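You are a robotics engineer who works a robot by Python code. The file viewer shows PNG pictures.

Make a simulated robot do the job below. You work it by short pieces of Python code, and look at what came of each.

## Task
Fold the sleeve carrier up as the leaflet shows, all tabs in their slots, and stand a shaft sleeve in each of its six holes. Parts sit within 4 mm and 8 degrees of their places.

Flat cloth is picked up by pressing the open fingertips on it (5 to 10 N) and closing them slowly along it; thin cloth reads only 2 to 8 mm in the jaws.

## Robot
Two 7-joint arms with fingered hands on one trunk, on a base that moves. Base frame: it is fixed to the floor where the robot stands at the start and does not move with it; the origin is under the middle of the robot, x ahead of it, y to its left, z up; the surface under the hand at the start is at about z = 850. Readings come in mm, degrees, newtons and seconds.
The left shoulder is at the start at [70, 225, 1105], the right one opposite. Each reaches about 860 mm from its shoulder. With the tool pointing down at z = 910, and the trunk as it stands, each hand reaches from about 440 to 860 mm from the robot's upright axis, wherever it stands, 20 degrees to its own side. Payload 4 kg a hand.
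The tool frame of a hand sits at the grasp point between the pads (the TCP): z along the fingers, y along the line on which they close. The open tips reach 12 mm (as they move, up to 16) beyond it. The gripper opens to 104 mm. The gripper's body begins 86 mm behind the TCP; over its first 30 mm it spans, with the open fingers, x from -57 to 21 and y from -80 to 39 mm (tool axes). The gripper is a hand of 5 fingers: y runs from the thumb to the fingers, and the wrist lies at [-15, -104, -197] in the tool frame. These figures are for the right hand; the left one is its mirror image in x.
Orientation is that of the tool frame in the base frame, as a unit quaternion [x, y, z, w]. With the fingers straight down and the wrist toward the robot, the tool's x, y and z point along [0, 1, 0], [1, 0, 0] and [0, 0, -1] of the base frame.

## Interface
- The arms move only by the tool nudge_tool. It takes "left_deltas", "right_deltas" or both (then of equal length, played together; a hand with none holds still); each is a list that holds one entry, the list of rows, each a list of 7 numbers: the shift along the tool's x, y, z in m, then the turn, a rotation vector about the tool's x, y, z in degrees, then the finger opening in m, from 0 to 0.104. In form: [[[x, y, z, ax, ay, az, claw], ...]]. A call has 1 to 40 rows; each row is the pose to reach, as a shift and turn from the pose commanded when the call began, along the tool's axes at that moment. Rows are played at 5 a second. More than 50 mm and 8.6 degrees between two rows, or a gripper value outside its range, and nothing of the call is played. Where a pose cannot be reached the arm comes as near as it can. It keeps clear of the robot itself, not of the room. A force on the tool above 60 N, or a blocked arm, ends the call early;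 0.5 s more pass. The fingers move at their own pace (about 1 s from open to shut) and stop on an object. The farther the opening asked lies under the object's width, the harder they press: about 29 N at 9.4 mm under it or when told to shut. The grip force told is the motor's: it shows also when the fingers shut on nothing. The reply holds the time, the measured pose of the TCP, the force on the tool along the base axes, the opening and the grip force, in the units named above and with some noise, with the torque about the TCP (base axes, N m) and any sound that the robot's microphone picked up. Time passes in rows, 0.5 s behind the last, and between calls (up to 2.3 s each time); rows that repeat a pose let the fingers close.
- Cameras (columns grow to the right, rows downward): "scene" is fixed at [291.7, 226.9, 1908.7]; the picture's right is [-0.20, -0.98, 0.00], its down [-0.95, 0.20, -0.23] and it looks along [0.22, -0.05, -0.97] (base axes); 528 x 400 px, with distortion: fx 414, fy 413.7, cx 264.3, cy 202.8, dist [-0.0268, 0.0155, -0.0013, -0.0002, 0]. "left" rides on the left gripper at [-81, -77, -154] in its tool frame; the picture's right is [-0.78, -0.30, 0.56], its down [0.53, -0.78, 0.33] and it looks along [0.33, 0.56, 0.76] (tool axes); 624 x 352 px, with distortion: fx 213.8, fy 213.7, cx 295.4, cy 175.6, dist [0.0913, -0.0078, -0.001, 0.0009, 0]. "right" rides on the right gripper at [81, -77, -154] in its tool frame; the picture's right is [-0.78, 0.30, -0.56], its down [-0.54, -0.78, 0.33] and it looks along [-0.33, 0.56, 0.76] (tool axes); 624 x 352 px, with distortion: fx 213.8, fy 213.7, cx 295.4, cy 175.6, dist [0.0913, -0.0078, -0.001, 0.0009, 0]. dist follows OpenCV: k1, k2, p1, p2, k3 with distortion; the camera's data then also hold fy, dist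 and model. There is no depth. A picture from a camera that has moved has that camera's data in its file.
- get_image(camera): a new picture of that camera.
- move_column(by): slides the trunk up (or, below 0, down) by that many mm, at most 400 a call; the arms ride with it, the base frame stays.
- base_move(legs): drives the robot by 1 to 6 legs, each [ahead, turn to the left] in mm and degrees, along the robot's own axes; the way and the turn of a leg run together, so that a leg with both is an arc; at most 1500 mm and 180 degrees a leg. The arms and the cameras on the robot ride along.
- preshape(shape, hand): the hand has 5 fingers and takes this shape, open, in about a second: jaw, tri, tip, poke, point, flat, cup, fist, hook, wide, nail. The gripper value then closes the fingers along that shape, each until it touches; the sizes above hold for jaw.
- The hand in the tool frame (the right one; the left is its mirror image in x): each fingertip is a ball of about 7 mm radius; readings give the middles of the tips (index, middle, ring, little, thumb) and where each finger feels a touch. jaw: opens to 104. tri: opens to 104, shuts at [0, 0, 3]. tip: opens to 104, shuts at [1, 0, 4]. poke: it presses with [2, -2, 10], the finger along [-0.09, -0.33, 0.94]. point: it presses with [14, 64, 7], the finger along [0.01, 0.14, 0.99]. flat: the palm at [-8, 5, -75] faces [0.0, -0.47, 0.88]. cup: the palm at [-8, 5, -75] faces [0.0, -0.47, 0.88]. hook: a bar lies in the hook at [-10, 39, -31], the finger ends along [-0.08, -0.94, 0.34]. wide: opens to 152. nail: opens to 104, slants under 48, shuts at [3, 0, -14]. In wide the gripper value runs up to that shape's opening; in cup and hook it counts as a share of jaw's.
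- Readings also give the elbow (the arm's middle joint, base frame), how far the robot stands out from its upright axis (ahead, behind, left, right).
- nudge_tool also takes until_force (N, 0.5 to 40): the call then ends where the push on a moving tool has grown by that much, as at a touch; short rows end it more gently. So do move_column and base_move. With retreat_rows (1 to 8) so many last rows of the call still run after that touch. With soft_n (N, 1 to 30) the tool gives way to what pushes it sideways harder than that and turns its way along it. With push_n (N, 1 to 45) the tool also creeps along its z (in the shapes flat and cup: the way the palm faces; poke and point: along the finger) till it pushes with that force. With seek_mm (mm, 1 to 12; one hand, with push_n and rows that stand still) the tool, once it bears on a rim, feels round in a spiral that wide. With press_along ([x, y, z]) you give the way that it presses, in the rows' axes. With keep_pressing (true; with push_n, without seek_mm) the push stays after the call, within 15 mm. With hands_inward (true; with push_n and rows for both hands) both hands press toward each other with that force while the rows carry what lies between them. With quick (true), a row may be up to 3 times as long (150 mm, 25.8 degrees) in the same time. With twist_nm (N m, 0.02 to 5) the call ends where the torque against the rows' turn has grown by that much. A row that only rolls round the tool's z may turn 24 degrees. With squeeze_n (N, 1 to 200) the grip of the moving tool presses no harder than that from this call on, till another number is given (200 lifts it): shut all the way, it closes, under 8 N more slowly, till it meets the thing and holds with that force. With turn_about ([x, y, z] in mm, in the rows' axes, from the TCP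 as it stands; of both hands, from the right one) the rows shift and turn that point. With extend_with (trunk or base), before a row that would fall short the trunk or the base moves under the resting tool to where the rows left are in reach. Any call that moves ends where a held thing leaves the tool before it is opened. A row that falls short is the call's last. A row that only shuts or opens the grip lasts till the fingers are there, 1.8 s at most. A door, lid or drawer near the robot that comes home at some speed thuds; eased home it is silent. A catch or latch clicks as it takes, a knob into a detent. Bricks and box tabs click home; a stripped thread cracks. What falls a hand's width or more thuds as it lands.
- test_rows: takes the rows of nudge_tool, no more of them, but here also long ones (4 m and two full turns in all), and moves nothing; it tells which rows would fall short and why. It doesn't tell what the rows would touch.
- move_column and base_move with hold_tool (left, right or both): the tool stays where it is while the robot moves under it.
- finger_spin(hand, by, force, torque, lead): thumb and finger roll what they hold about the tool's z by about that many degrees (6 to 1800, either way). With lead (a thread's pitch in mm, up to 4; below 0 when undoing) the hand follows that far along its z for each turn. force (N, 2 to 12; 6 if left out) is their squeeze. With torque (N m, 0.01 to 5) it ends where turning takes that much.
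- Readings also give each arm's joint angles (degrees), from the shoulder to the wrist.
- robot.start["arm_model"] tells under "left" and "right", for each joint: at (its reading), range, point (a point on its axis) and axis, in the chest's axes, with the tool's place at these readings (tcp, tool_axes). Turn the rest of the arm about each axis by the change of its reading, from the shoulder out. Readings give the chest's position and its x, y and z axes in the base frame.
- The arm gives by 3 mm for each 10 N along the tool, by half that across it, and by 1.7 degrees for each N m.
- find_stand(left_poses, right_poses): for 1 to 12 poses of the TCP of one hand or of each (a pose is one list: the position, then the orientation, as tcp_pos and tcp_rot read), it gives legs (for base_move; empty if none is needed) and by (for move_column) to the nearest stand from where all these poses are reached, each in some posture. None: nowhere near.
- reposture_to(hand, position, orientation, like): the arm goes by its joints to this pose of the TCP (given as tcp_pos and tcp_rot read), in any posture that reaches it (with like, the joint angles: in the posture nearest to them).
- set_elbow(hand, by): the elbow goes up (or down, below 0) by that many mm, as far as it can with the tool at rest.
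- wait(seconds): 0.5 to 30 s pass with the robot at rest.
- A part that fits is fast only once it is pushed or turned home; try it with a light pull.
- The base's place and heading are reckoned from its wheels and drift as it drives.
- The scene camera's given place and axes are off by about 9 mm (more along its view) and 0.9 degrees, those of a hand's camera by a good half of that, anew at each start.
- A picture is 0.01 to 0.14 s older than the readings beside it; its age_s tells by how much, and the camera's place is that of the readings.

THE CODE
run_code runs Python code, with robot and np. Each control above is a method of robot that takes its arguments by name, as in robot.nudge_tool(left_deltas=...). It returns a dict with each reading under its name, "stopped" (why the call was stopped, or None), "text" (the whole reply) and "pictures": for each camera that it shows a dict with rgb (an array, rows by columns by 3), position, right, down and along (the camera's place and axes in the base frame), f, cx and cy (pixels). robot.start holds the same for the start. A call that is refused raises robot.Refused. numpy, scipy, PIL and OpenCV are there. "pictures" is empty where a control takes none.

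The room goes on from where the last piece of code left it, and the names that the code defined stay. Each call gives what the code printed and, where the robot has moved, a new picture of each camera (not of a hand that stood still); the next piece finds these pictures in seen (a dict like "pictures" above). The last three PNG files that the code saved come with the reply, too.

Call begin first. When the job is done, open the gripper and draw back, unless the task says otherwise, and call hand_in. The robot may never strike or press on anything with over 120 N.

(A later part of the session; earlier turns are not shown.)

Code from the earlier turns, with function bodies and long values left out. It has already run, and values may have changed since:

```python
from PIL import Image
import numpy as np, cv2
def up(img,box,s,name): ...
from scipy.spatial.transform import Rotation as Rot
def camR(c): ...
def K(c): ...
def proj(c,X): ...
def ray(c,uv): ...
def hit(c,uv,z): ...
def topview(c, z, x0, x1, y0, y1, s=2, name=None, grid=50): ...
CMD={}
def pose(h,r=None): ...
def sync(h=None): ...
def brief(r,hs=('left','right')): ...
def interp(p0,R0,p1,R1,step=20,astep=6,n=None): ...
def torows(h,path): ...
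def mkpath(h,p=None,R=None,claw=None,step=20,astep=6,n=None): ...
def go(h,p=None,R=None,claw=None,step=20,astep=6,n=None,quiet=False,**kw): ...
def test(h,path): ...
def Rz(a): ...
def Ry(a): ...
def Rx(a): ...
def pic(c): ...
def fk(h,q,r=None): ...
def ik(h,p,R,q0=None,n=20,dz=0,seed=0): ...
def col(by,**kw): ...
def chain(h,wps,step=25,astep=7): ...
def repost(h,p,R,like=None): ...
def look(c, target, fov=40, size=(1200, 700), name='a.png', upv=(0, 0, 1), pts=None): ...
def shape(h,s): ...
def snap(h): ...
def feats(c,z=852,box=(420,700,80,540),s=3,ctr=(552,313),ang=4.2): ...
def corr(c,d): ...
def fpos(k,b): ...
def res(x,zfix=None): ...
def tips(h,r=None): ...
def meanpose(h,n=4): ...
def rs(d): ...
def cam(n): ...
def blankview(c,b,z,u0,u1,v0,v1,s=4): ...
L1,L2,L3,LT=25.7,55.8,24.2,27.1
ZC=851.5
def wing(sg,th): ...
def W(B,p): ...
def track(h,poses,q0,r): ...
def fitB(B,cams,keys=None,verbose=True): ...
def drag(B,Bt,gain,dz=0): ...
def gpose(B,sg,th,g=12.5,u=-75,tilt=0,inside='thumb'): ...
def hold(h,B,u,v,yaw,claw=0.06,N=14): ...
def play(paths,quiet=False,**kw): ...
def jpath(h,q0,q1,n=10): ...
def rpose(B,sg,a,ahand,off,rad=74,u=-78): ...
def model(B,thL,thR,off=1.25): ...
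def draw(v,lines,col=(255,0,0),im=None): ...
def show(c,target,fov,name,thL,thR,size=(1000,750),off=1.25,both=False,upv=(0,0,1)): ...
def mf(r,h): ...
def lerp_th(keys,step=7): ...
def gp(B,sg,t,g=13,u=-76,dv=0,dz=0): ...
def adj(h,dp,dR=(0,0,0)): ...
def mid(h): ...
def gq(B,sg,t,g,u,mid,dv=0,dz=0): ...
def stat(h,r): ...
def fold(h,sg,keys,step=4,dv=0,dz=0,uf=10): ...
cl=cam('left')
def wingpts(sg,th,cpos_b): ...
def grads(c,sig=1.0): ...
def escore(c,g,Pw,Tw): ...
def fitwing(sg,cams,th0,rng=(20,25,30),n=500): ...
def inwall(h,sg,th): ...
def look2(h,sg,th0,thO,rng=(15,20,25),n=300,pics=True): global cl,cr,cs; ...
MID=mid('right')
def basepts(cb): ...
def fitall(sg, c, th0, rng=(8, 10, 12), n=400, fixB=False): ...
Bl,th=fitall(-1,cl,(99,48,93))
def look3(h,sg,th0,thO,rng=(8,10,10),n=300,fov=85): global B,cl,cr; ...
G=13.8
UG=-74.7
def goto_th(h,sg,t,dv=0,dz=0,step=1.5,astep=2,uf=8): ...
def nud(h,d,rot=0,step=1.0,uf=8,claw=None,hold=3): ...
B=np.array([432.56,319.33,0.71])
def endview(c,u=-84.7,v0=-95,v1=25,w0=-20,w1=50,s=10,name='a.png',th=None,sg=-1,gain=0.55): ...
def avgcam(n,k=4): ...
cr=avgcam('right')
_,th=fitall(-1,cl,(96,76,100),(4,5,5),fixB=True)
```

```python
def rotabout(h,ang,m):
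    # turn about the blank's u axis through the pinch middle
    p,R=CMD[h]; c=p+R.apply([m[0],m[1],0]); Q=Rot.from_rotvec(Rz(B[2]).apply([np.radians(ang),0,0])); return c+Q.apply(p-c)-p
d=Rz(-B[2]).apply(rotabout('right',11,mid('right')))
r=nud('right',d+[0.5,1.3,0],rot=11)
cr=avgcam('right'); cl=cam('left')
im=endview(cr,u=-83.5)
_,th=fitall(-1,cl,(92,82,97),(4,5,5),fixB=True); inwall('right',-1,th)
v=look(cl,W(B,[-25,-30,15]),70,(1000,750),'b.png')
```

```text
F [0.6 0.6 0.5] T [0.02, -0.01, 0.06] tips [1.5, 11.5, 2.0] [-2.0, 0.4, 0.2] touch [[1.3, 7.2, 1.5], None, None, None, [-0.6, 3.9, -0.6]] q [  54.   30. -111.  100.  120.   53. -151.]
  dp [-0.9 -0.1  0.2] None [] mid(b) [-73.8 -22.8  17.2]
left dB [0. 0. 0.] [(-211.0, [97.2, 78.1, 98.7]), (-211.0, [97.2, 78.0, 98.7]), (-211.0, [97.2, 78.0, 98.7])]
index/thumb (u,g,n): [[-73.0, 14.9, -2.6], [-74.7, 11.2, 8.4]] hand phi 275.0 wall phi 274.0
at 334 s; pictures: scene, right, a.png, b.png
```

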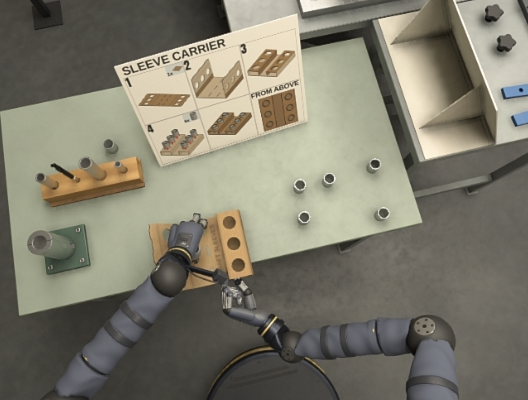

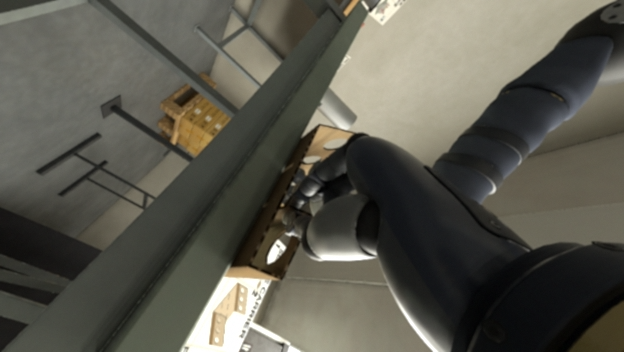

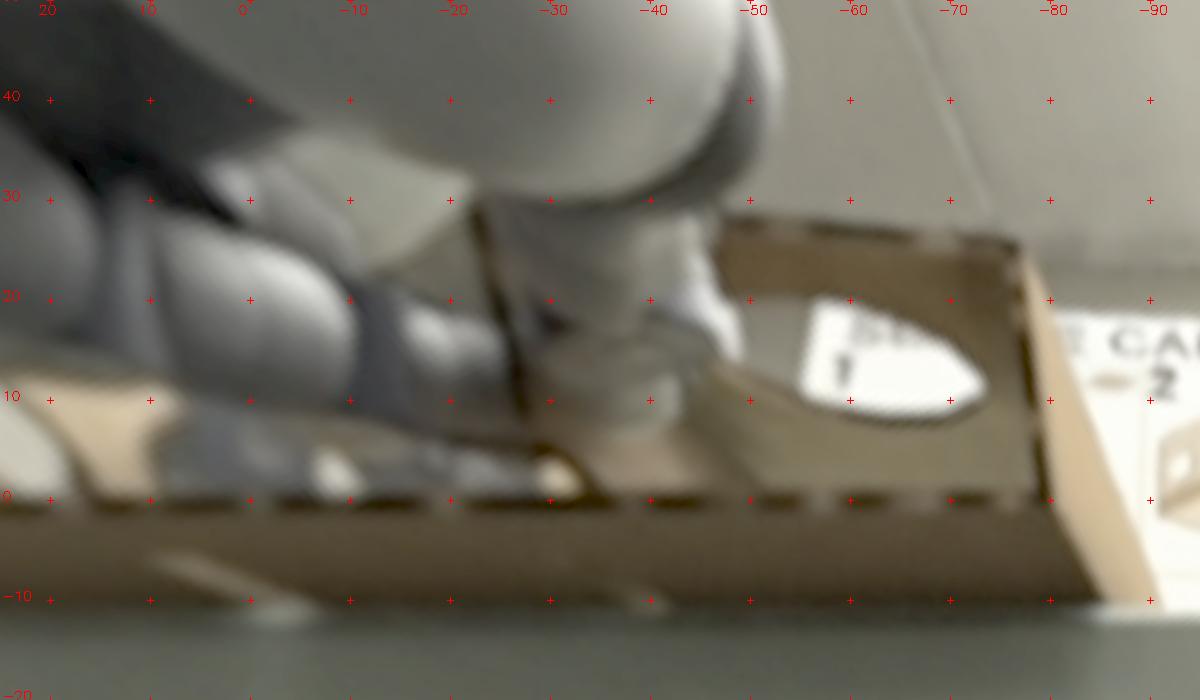

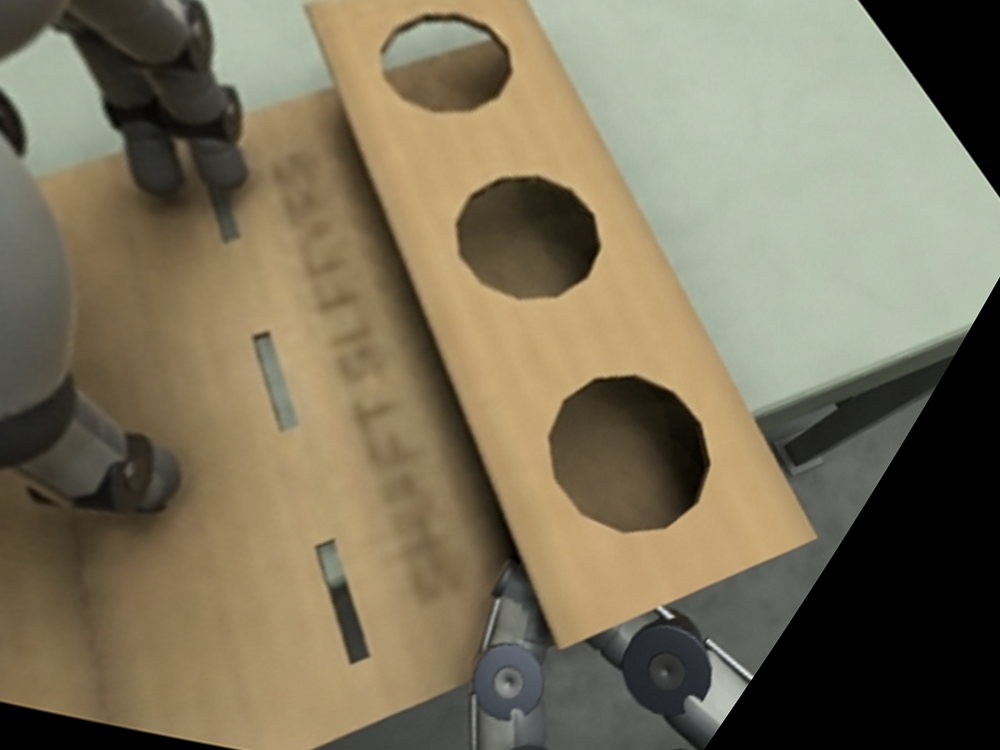

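```python
d=Rz(-B[2]).apply(rotabout('right',16,mid('right')))
r=nud('right',d+[0,1.8,0],rot=16)
cr=avgcam('right'); cl=cam('left')
im=endview(cr,u=-83.5)
_,th=fitall(-1,cl,(94,82,97),(4,5,5),fixB=True); inwall('right',-1,th)
v=look(cl,W(B,[-25,-30,15]),70,(1000,750),'b.png')
```

```text
F [-0.4  1.3  1. ] T [-0.02, -0.02, 0.03] tips [1.1, 10.6, 1.5] [-2.0, 0.4, 0.2] touch [[0.8, 7.1, 2.1], None, None, None, [-0.9, 4.0, -0.3]] q [  49.   29. -108.   94.  105.   58. -130.]
  dp [-0.   1.1  0.7] None [] mid(b) [-73.3 -20.3  17.9]
left dB [0. 0. 0.] [(-213.0, [96.0, 77.7, 100.8]), (-213.0, [96.0, 77.5, 100.9]), (-213.0, [96.0, 77.7, 100.8])]
index/thumb (u,g,n): [[-72.6, 14.1, -5.8], [-73.9, 13.7, 4.9]] hand phi 259.4 wall phi 274.4
at 336 s; pictures: scene, right, a.png, b.png
```

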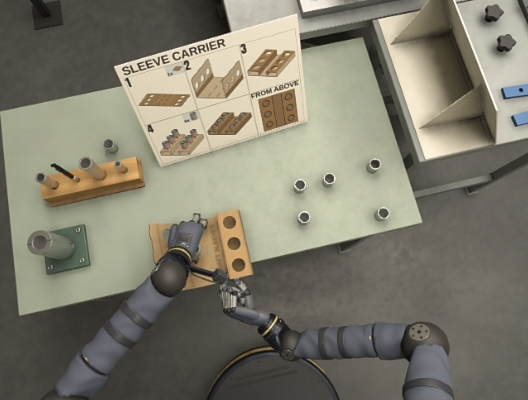

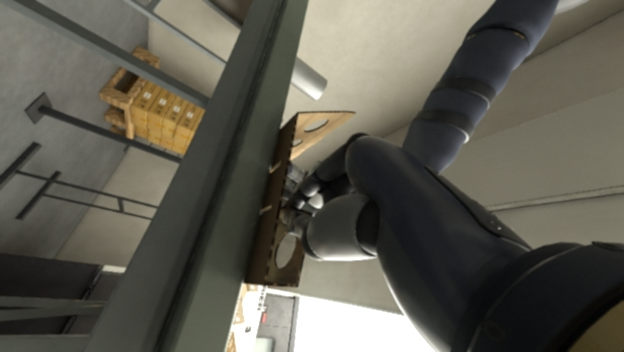

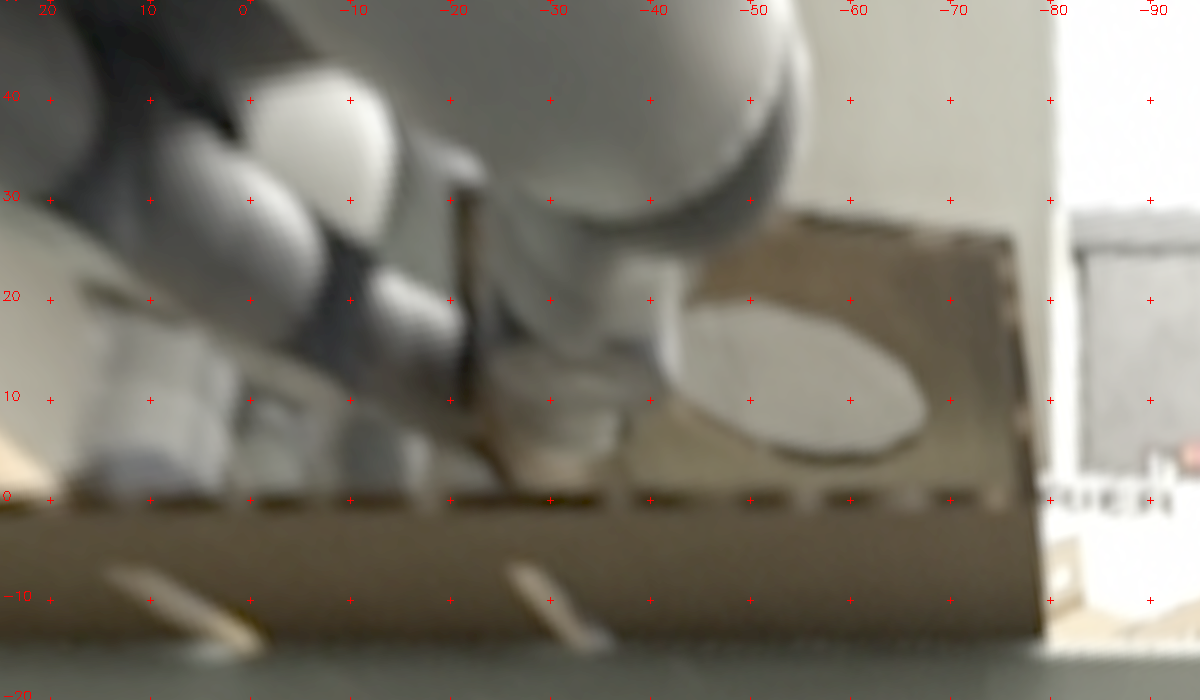

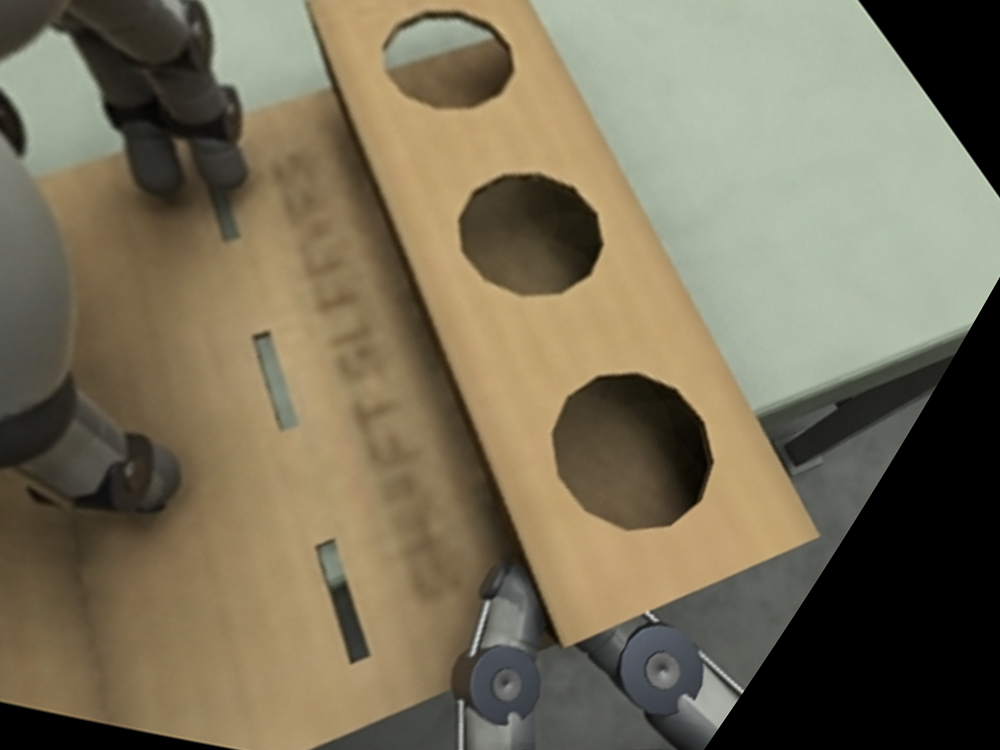

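```python
r=nud('right',[0,-1.0,-2],hold=1)
r=nud('right',[0,-0.2,-7],step=0.7,uf=6)
print(r['text'])
cr=avgcam('right'); cl=cam('left')
im=endview(cr,u=-83.5)
v=look(cl,W(B,[-25,-30,15]),70,(1000,750),'b.png')
```

```text
F [1.9 2.1 1.5] T [0.03, -0.01, 0.02] tips [1.1, 10.6, 1.5] [-0.9, 0.0, -0.7] touch [[0.3, 7.1, 1.6], None, None, None, [-0.2, 4.4, -0.6]] q [  49.   29. -109.   94.  105.   58. -130.]
  dp [0.2 1.4 1.5] None [] mid(b) [-73.5 -21.1  16.1]
  F [0.4 0.  2.9] T [0.0, 0.01, 0.05] tips [1.1, 10.6, 1.5] [0.3, 0.0, -0.3] touch [[-0.3, 6.4, 2.8], None, None, None, [-0.1, 3.2, 0.6]] q [  49.   29. -108.   93.  104.   58. -129.]
  dp [0. 0. 0.] stopped in row 9 (right hand): the force on the tool changed by as much as was asked; the commanded pose now lies on the row's line, as far along as the tool got [] mid(b) [-74.2 -21.2  13. ]
time: 340.0
left_tcp_pos: [459.1, 359.2, 864.8]
left_tcp_rot: [0.817, 0.577, 0.001, 0.003]
left_contact_force: [0.3, 1.2, 24.1]
left_still pressing with: 26
left_ft_torque: [0.22, 0.5, 0.02]
left_gripper_width: 70.0
left_grip_force: 0.1
left_shape: tri
left_fingertips: [[-7.8, 42.2, 3.4], [9.0, 39.9, 3.5], [24.7, -7.6, -57.7], [36.7, -7.4, -62.9], [1.1, -44.8, 3.3]]
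left_touch: [[-12.0, 45.0, 10.7], [12.0, 40.5, 11.4], -, -, [-3.0, -50.0, 11.0]]
left_joint angles: [60.1, 25.3, -74.1, 81.0, 41.0, -57.1, 39.2]
left_elbow: [161.7, 640.6, 1080.0]
right_tcp_pos: [358.1, 291.9, 864.2]
right_tcp_rot: [0.062, 0.705, 0.074, 0.702]
right_contact_force: [0.4, 0.0, 2.9]
right_ft_torque: [0.0, 0.01, 0.05]
right_gripper_width: 9.1
right_grip_force: 29.2
right_shape: tip
right_fingertips: [[1.1, 10.6, 1.5], [-9.1, -1.7, -59.0], [-25.4, -4.7, -64.4], [-37.3, -5.7, -69.7], [0.3, 0.0, -0.3]]
right_touch: [[-0.3, 6.4, 2.8], -, -, -, [-0.1, 3.2, 0.6]]
right_joint angles: [49.0, 28.6, -108.4, 93.3, 104.4, 58.0, -129.2]
right_elbow: [125.5, -77.2, 1025.1]
right joints allow a turn about the tool's z of: [290.0, -50.0]
trunk travel left (down, up): [-722.0, 218.0]
robot x, y, heading: [-171.4, 286.4, 0.8]
stands out: [704.0, 270.0, 424.0, 441.0]
chest position: [-175.2, 287.6, 1228.0]
chest axes: [[0.9999, 0.0152, 0.0032], [-0.0152, 0.9999, 0.0002], [-0.0032, -0.0002, 1.0]]
stopped in row 9 (right hand): the force on the tool changed by as much as was asked; the commanded pose now lies on the row's line, as far along as the tool got
at 340 s; pictures: scene, right, a.png, b.png
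```

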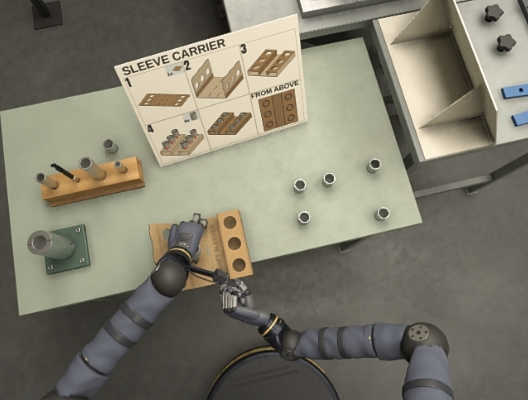

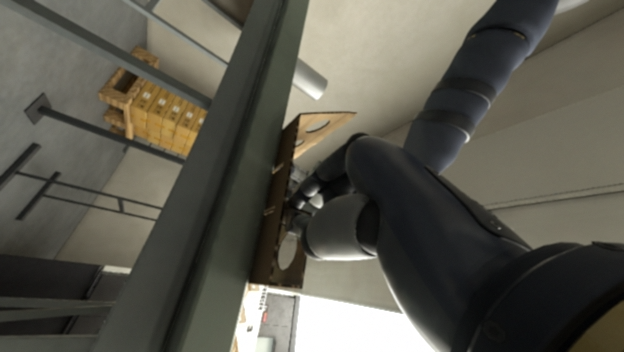

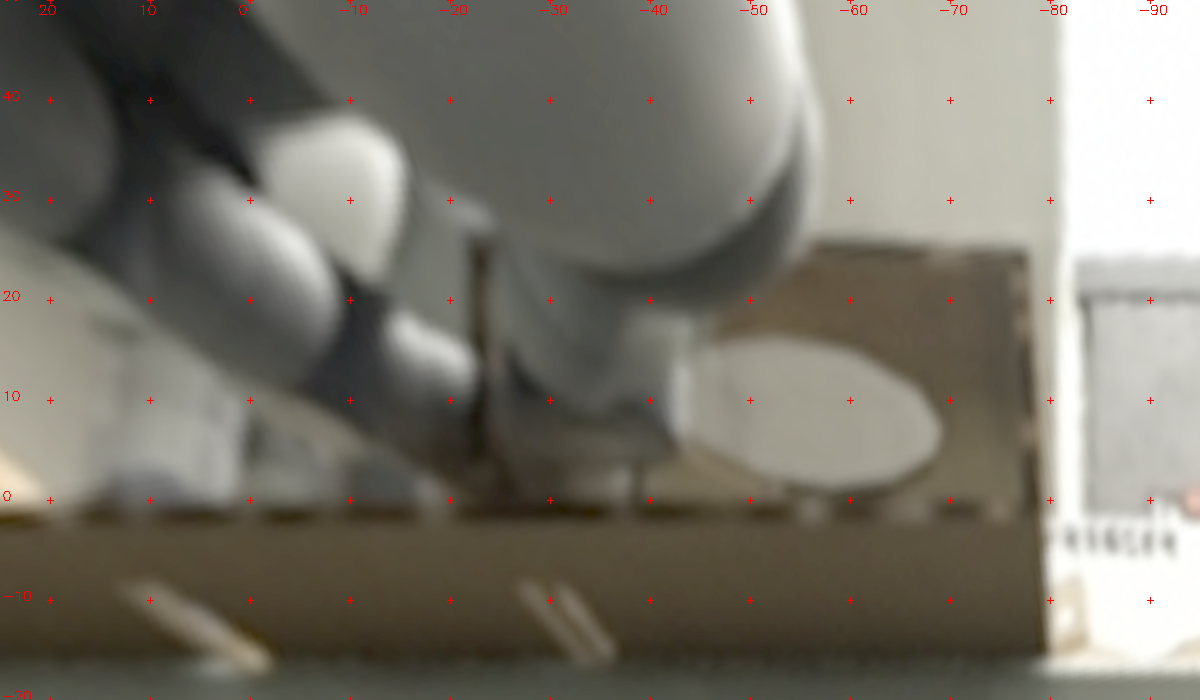

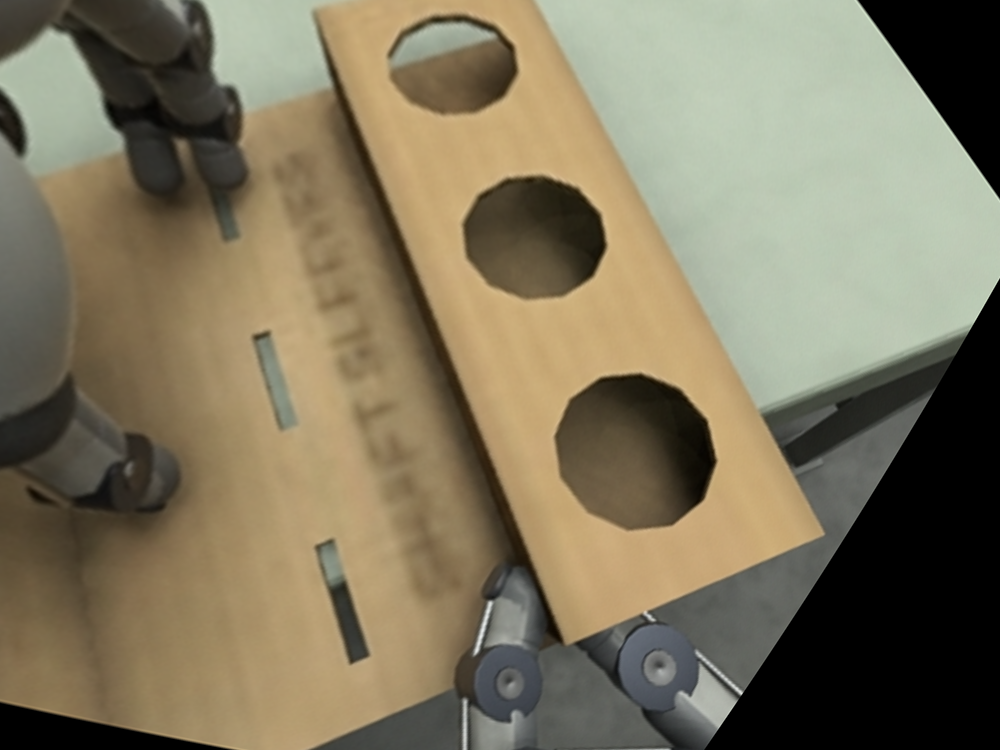

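```python
def extra(r):
    return [l for l in r['text'].split('\n') if not any(l.startswith(s) for s in ('left_','right_','left joints','right joints','trunk','robot x','stands out','chest','time'))]
r=nud('right',[0,0,-4],step=0.5,uf=12); print(extra(r))
cr=avgcam('right'); cl=cam('left')
im=endview(cr,u=-83.5)
v=look(cl,W(B,[-25,-30,15]),70,(1000,750),'b.png')
```

```text
F [-0.6  1.   8.8] T [0.01, -0.03, 0.08] tips [1.1, 10.6, 1.5] [-1.1, 0.2, 0.0] touch [[-0.1, 8.0, 2.3], None, None, None, [0.7, 4.5, -0.1]] q [  49.   28. -108.   93.  104.   58. -129.]
  dp [ 0.  -1.   3.4] None [] mid(b) [-74.1 -22.2  13.2]
[]
at 342 s; pictures: scene, a.png, b.png
```

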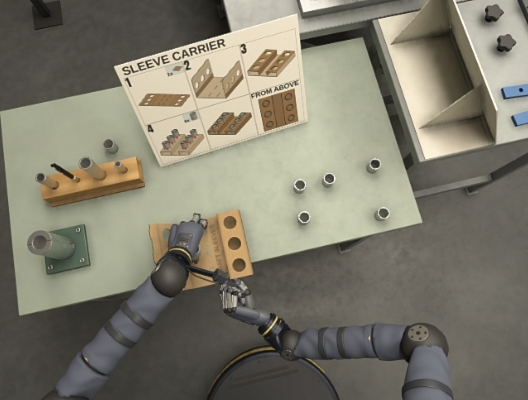

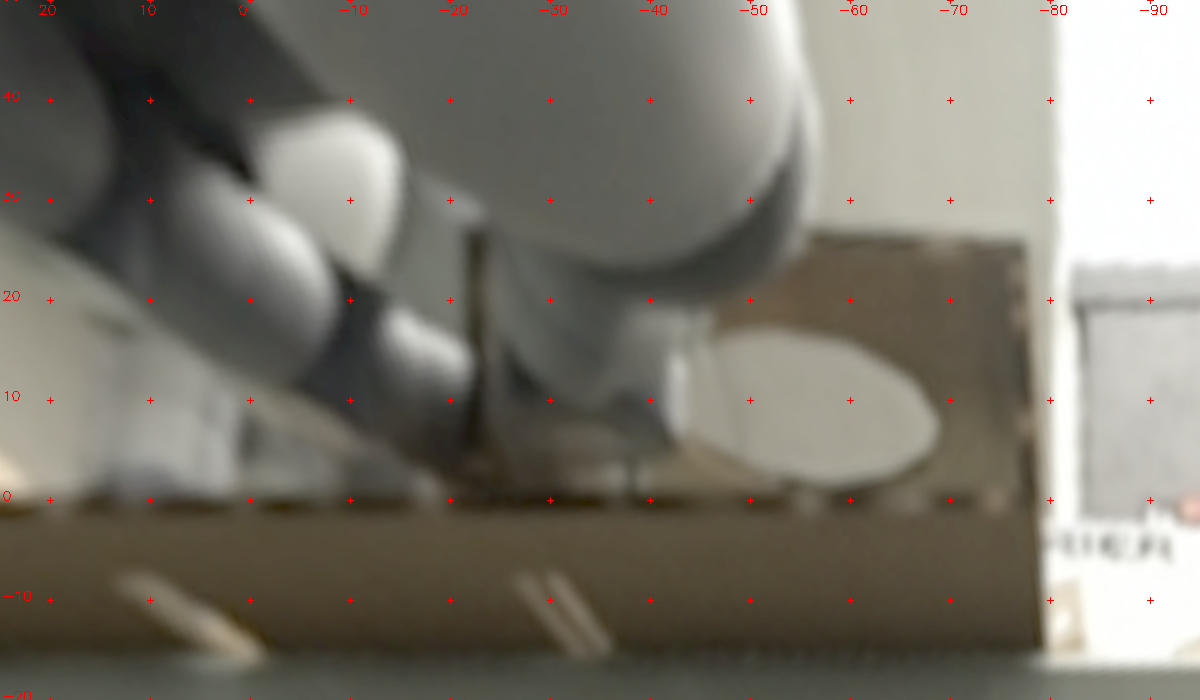

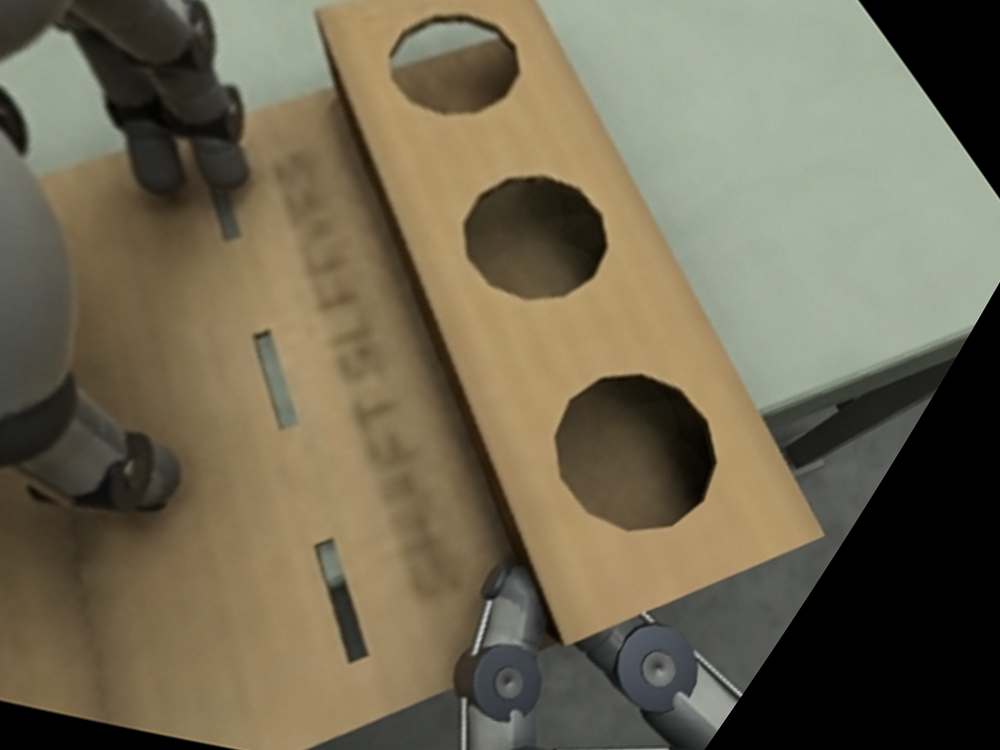

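```python
r=nud('right',[0,0,3.5],step=0.7,uf=20); print(extra(r))
r=nud('right',[0,0,1.5],step=0.5,uf=4); print(extra(r))
r=nud('right',[0,0,1.5],step=0.5,uf=4); print(extra(r))
cr=avgcam('right'); 
im=endview(cr,u=-83.5)
```

```text
F [-0.9  1.2  4.3] T [-0.03, 0.0, 0.06] tips [1.1, 10.6, 1.5] [-0.1, 0.3, -0.2] touch [[-0.7, 6.5, 1.0], None, None, None, [0.6, 4.5, 0.8]] q [  49.   29. -108.   93.  104.   58. -129.]
  dp [0.9 0.3 0.6] None [] mid(b) [-73.3 -20.8  13.4]
[]
  F [-1.7  0.4  2.9] T [0.02, 0.0, 0.05] tips [1.1, 10.6, 1.5] [1.1, 0.1, 1.2] touch [[0.2, 7.3, 1.5], None, None, None, [0.6, 4.0, 0.8]] q [  49.   29. -108.   93.  104.   58. -129.]
  dp [ 0.9  0.6 -0.5] None [] mid(b) [-72.6 -20.4  13.1]
[]
  F [-1.2  2.   1.1] T [-0.01, 0.02, 0.03] tips [1.1, 10.6, 1.5] [1.8, 0.5, -0.5] touch [[1.7, 7.7, 2.4], None, None, None, [1.5, 5.0, 1.3]] q [  49.   29. -108.   94.  105.   58. -130.]
  dp [-0.4  0.7  1. ] None [] mid(b) [-74.7 -20.1  15.8]
[]
at 347 s; pictures: scene, a.png
```

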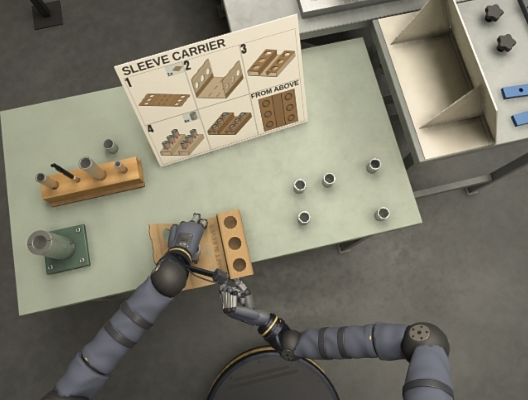

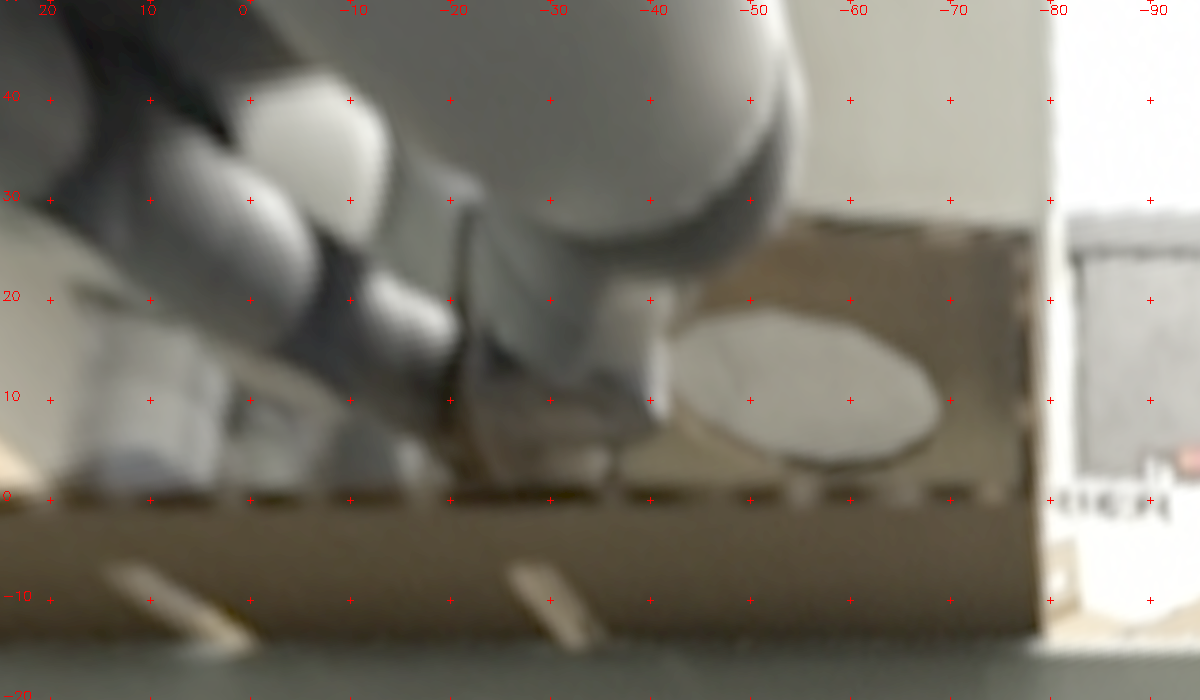

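```python
d=Rz(-B[2]).apply(rotabout('right',-8,mid('right')))
r=nud('right',d+[0.5,-1.2,1.5],rot=-8)
cr=avgcam('right'); 
im=endview(cr,u=-83.5)
```

```text
F [-1.4  2.   0.7] T [-0.01, 0.02, 0.07] tips [1.1, 10.6, 1.5] [3.3, 0.4, 0.9] touch [[1.3, 7.4, 2.9], None, None, None, [2.1, 5.1, 2.1]] q [  51.   30. -108.   97.  111.   54. -141.]
  dp [-0.3 -0.7  0.6] None [] mid(b) [-73.4 -22.7  16.2]
at 349 s; pictures: scene, right, a.png
```

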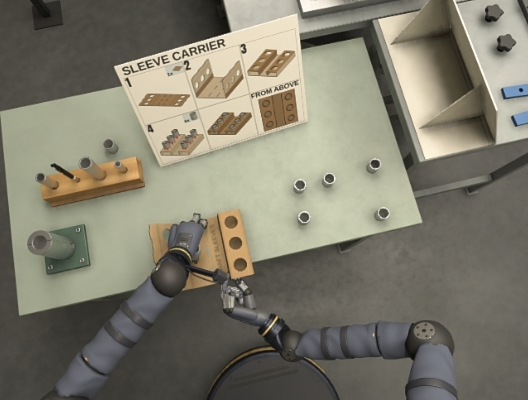

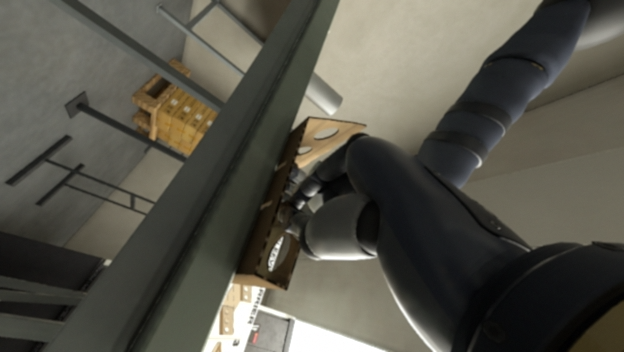

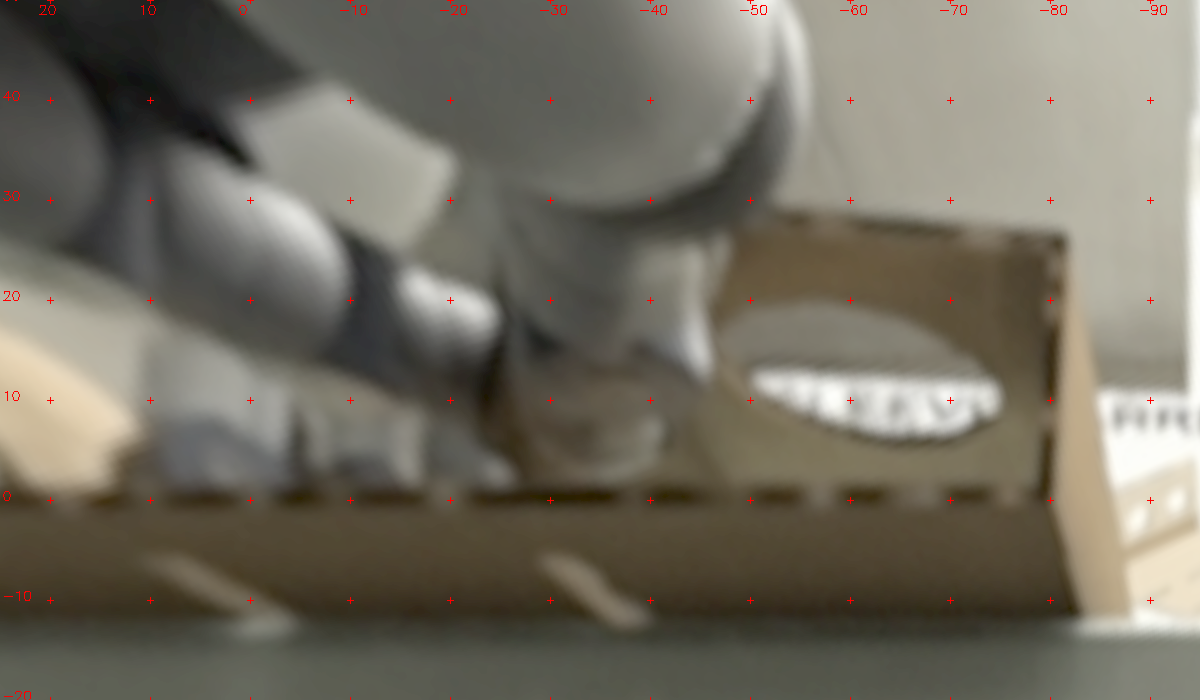

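```python
d=Rz(-B[2]).apply(rotabout('right',-11,mid('right')))
r=nud('right',d+[-0.8,0.0,0],rot=-11)
cr=avgcam('right'); cl=cam('left')
im=endview(cr,u=-83.5)
_,th=fitall(-1,cl,(90,85,95),(4,5,5),fixB=True); inwall('right',-1,th)
v=look(cl,W(B,[-25,-30,15]),70,(1000,750),'b.png')
```

```text
F [0.6 1.2 0.4] T [0.03, -0.02, 0.03] tips [1.1, 10.6, 1.5] [3.3, 0.4, 0.9] touch [[1.8, 6.8, 2.0], None, None, None, [2.6, 3.8, 1.5]] q [  54.   30. -109.  101.  122.   52. -156.]
  dp [ 0.3 -1.  -0. ] None [] mid(b) [-73.6 -23.   15.6]
left dB [0. 0. 0.] [(-219.0, [87.7, 88.6, 99.3]), (-219.0, [87.7, 88.6, 99.4]), (-219.0, [87.7, 88.5, 99.4])]
index/thumb (u,g,n): [[-73.3, 12.7, -6.7], [-73.9, 14.5, 3.6]] hand phi 277.9 wall phi 275.7
at 351 s; pictures: scene, right, a.png, b.png
```

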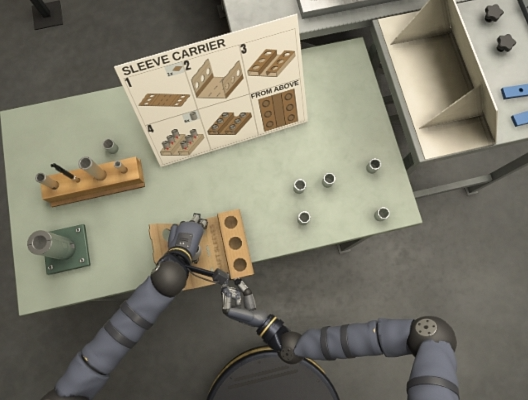

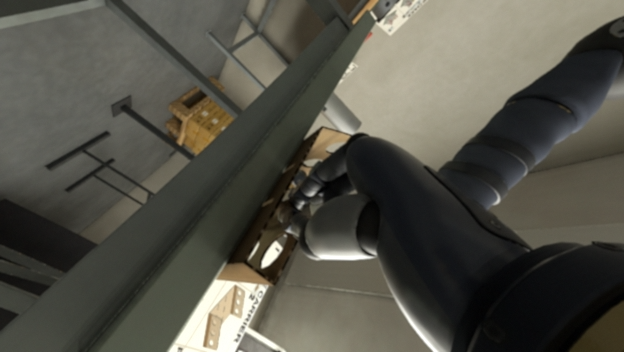

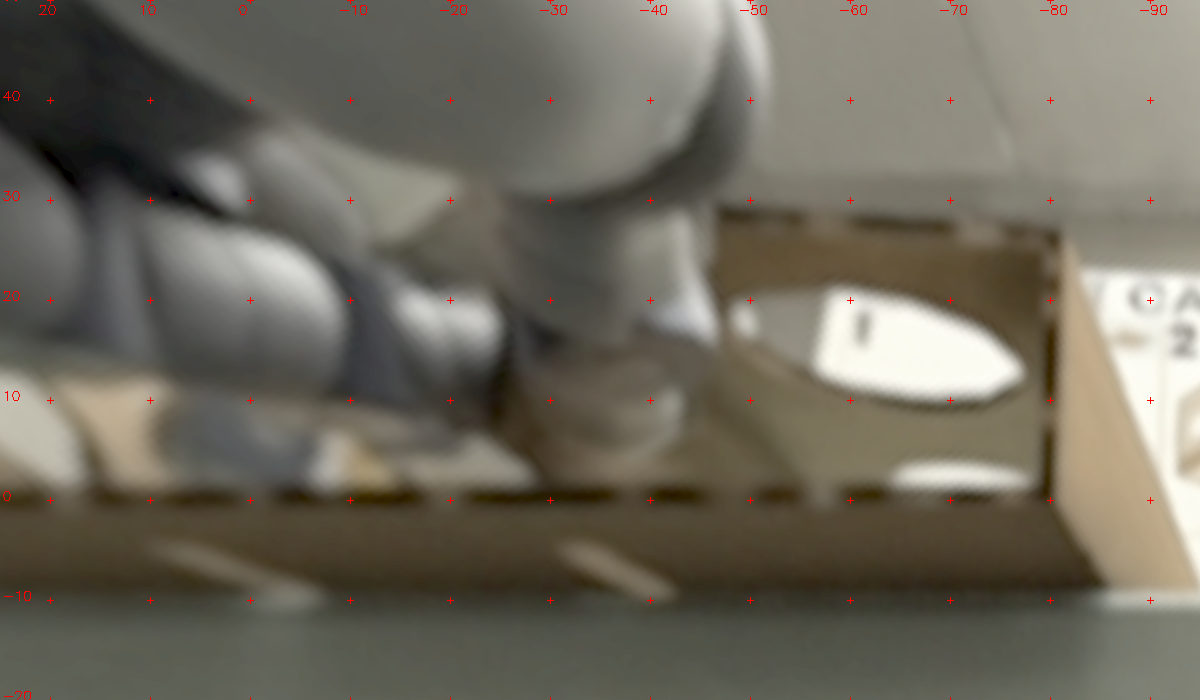

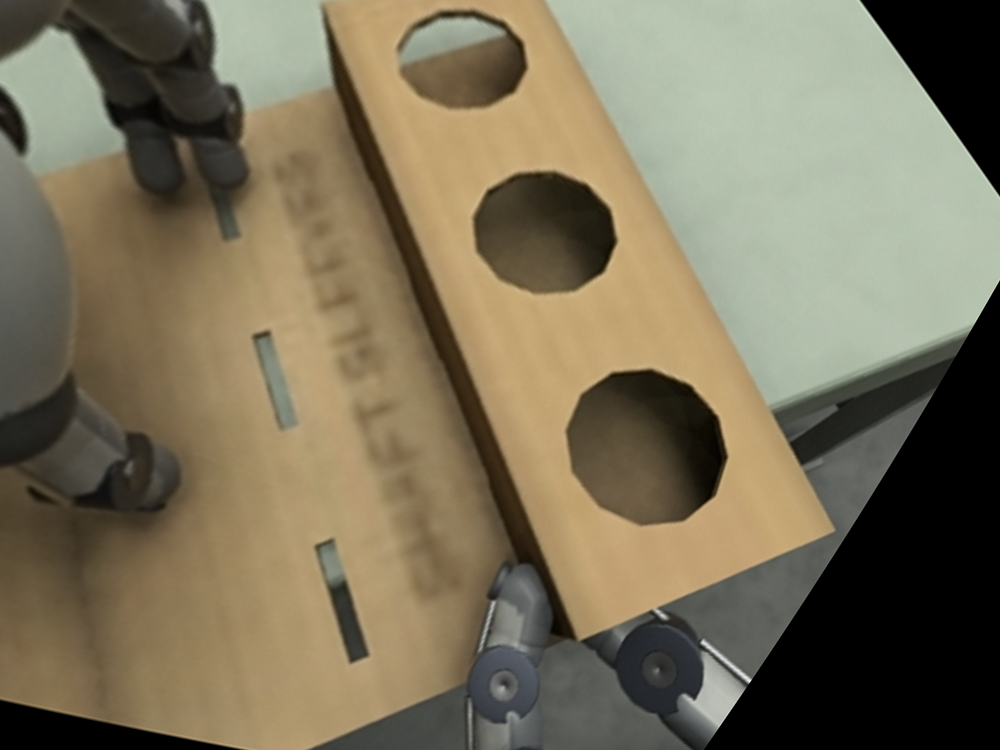

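```python
r=nud('right',[0,-0.7,0],hold=1)
r=nud('right',[0,0,-8],step=0.6,uf=6); print(extra(r))
cr=avgcam('right'); cl=cam('left')
im=endview(cr,u=-83.5)
_,th=fitall(-1,cl,(90,88,92),(4,5,5),fixB=True); inwall('right',-1,th)
v=look(cl,W(B,[-25,-30,15]),70,(1000,750),'b.png')
```

```text
F [-0.5  1.7  1.6] T [0.03, 0.02, 0.05] tips [1.1, 10.6, 1.5] [3.4, 0.0, -0.2] touch [[2.4, 8.1, 1.9], None, None, None, [2.3, 4.5, 1.2]] q [  54.   30. -109.  101.  122.   52. -156.]
  dp [ 0.5 -0.5 -0.3] None [] mid(b) [-74.  -23.4  15.2]
  F [-1.3  0.7  5.1] T [0.05, -0.04, 0.06] tips [1.1, 10.6, 1.5] [0.5, 0.2, 0.6] touch [[2.7, 7.0, 2.2], None, None, None, [1.5, 4.0, 1.1]] q [  53.   30. -109.  100.  121.   52. -155.]
  dp [0.8 0.1 3. ] None ['heard: click, click, click'] mid(b) [-73.3 -22.5  12. ]
['heard: click, click, click']
left dB [0. 0. 0.] [(-169.0, [90.6, 85.2, 99.2]), (-169.0, [90.6, 85.5, 98.9]), (-169.0, [90.6, 85.4, 99.1])]
index/thumb (u,g,n): [[-72.8, 18.3, -6.1], [-73.7, 17.2, 4.2]] hand phi 277.9 wall phi 275.0
at 355 s; pictures: scene, right, a.png, b.png
```

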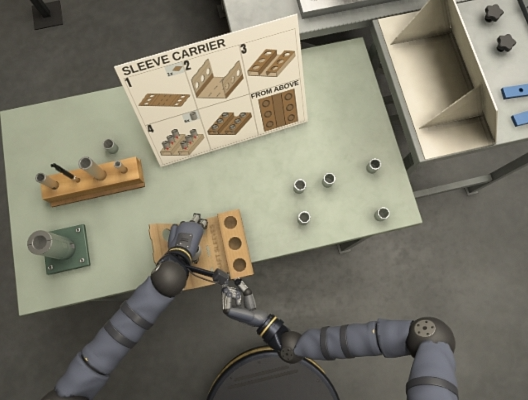

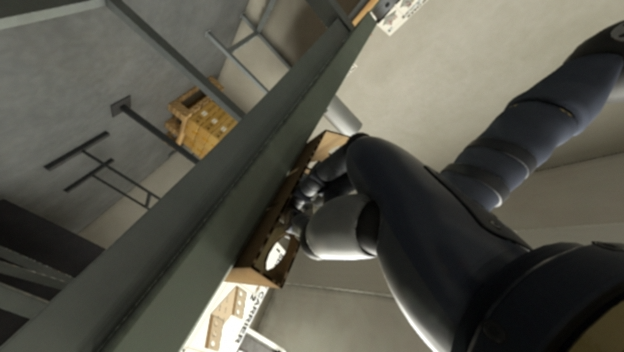

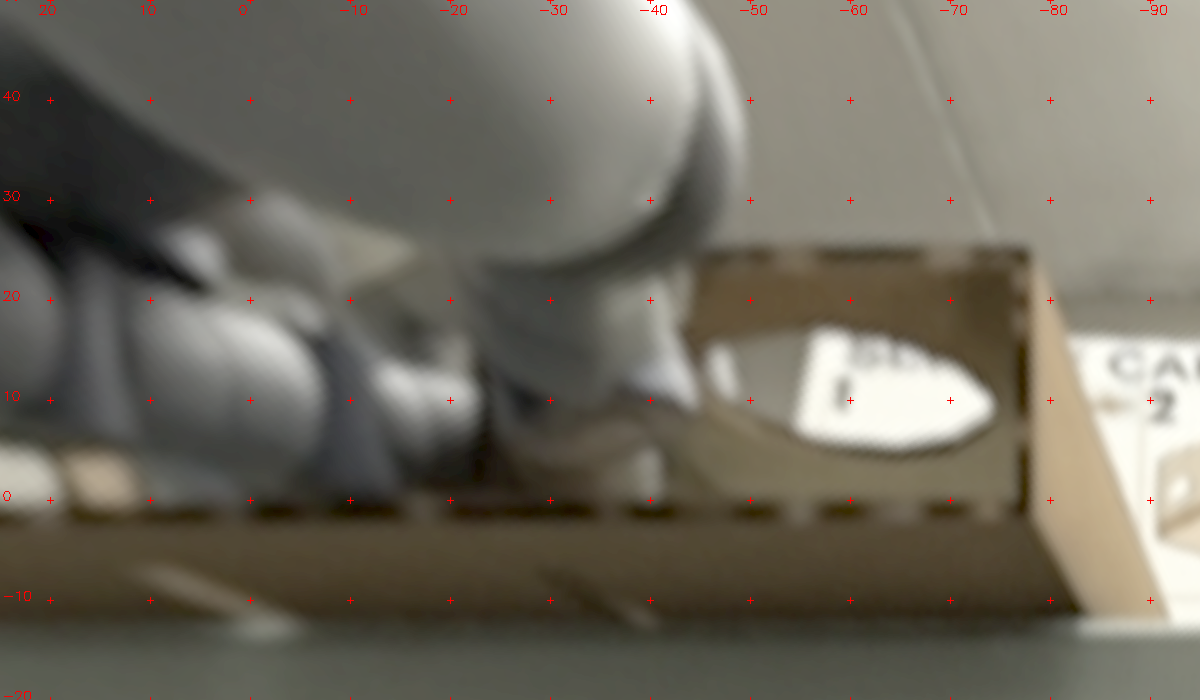

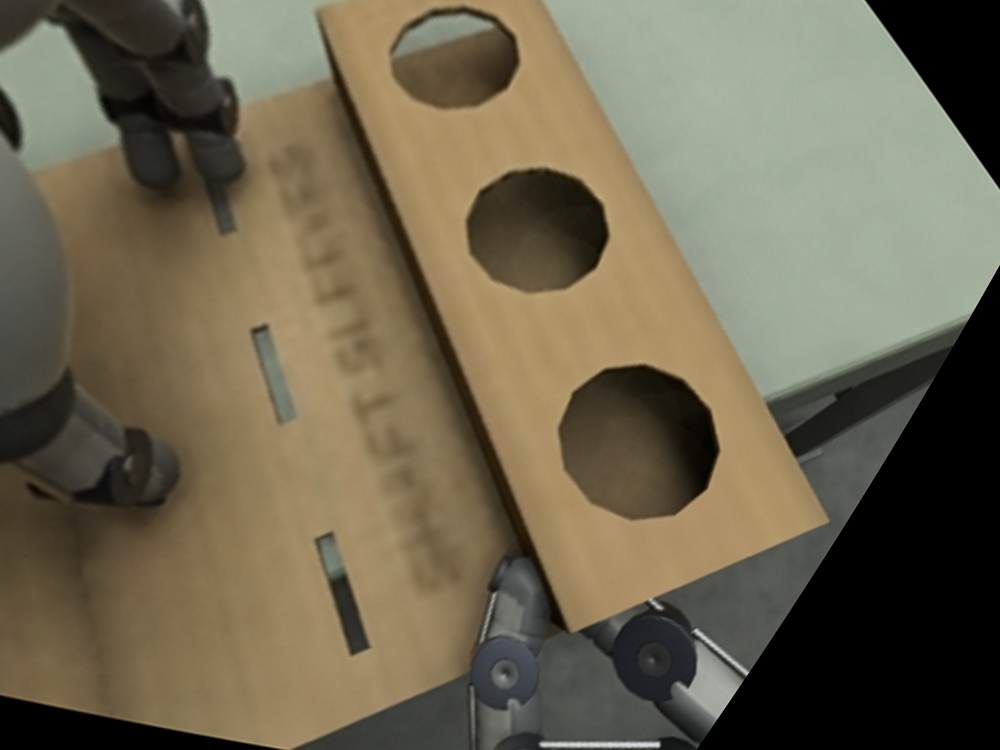

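```python
d=Rz(-B[2]).apply(rotabout('right',6,mid('right')))
r=nud('right',d+[0,0,3.0],rot=6); print(extra(r))
r=nud('right',[0,2.5,0],claw=0.015,hold=4,step=1.5); print(extra(r))
r=nud('right',[-45,0,0],step=3,uf=4); print(extra(r))
cr=avgcam('right'); cl=cam('left')
im=endview(cr,u=-83.5)
v=look(cl,W(B,[-25,-30,15]),70,(1000,750),'b.png')
```

```text
F [ 1.1  1.8 -0.1] T [0.01, 0.0, -0.01] tips [1.1, 10.6, 1.5] [0.5, 0.2, 0.6] touch [[1.0, 6.1, 2.4], None, None, None, [0.8, 4.0, 1.0]] q [  52.   30. -109.   98.  116.   53. -147.]
  dp [0.6 0.1 0.3] None [] mid(b) [-73.5 -22.5  12.3]
[]
  F [ 0.2  0.5 -0.6] T [0.0, -0.06, -0.03] tips [1.1, 11.2, 3.0] [1.9, -3.9, 1.4] touch [[0.7, 5.0, 1.5], None, None, None, [0.8, 1.8, 1.4]] q [  52.   30. -109.   98.  116.   53. -147.]
  dp [ 0.8 -0.8  0.3] None [] mid(b) [-72.1 -22.7  11.7]
[]
  F [-0.2 -0.4  0. ] T [-0.03, 0.0, -0.03] tips [0.2, 13.8, 3.9] [-0.1, -14.7, 2.0] touch None q [  49.   31. -110.  104.  115.   58. -152.]
  dp [ 0.9 -0.4 -0.1] None [] mid(b) [-116.2  -26.3   12.9]
[]
at 362 s; pictures: scene, right, a.png, b.png
```

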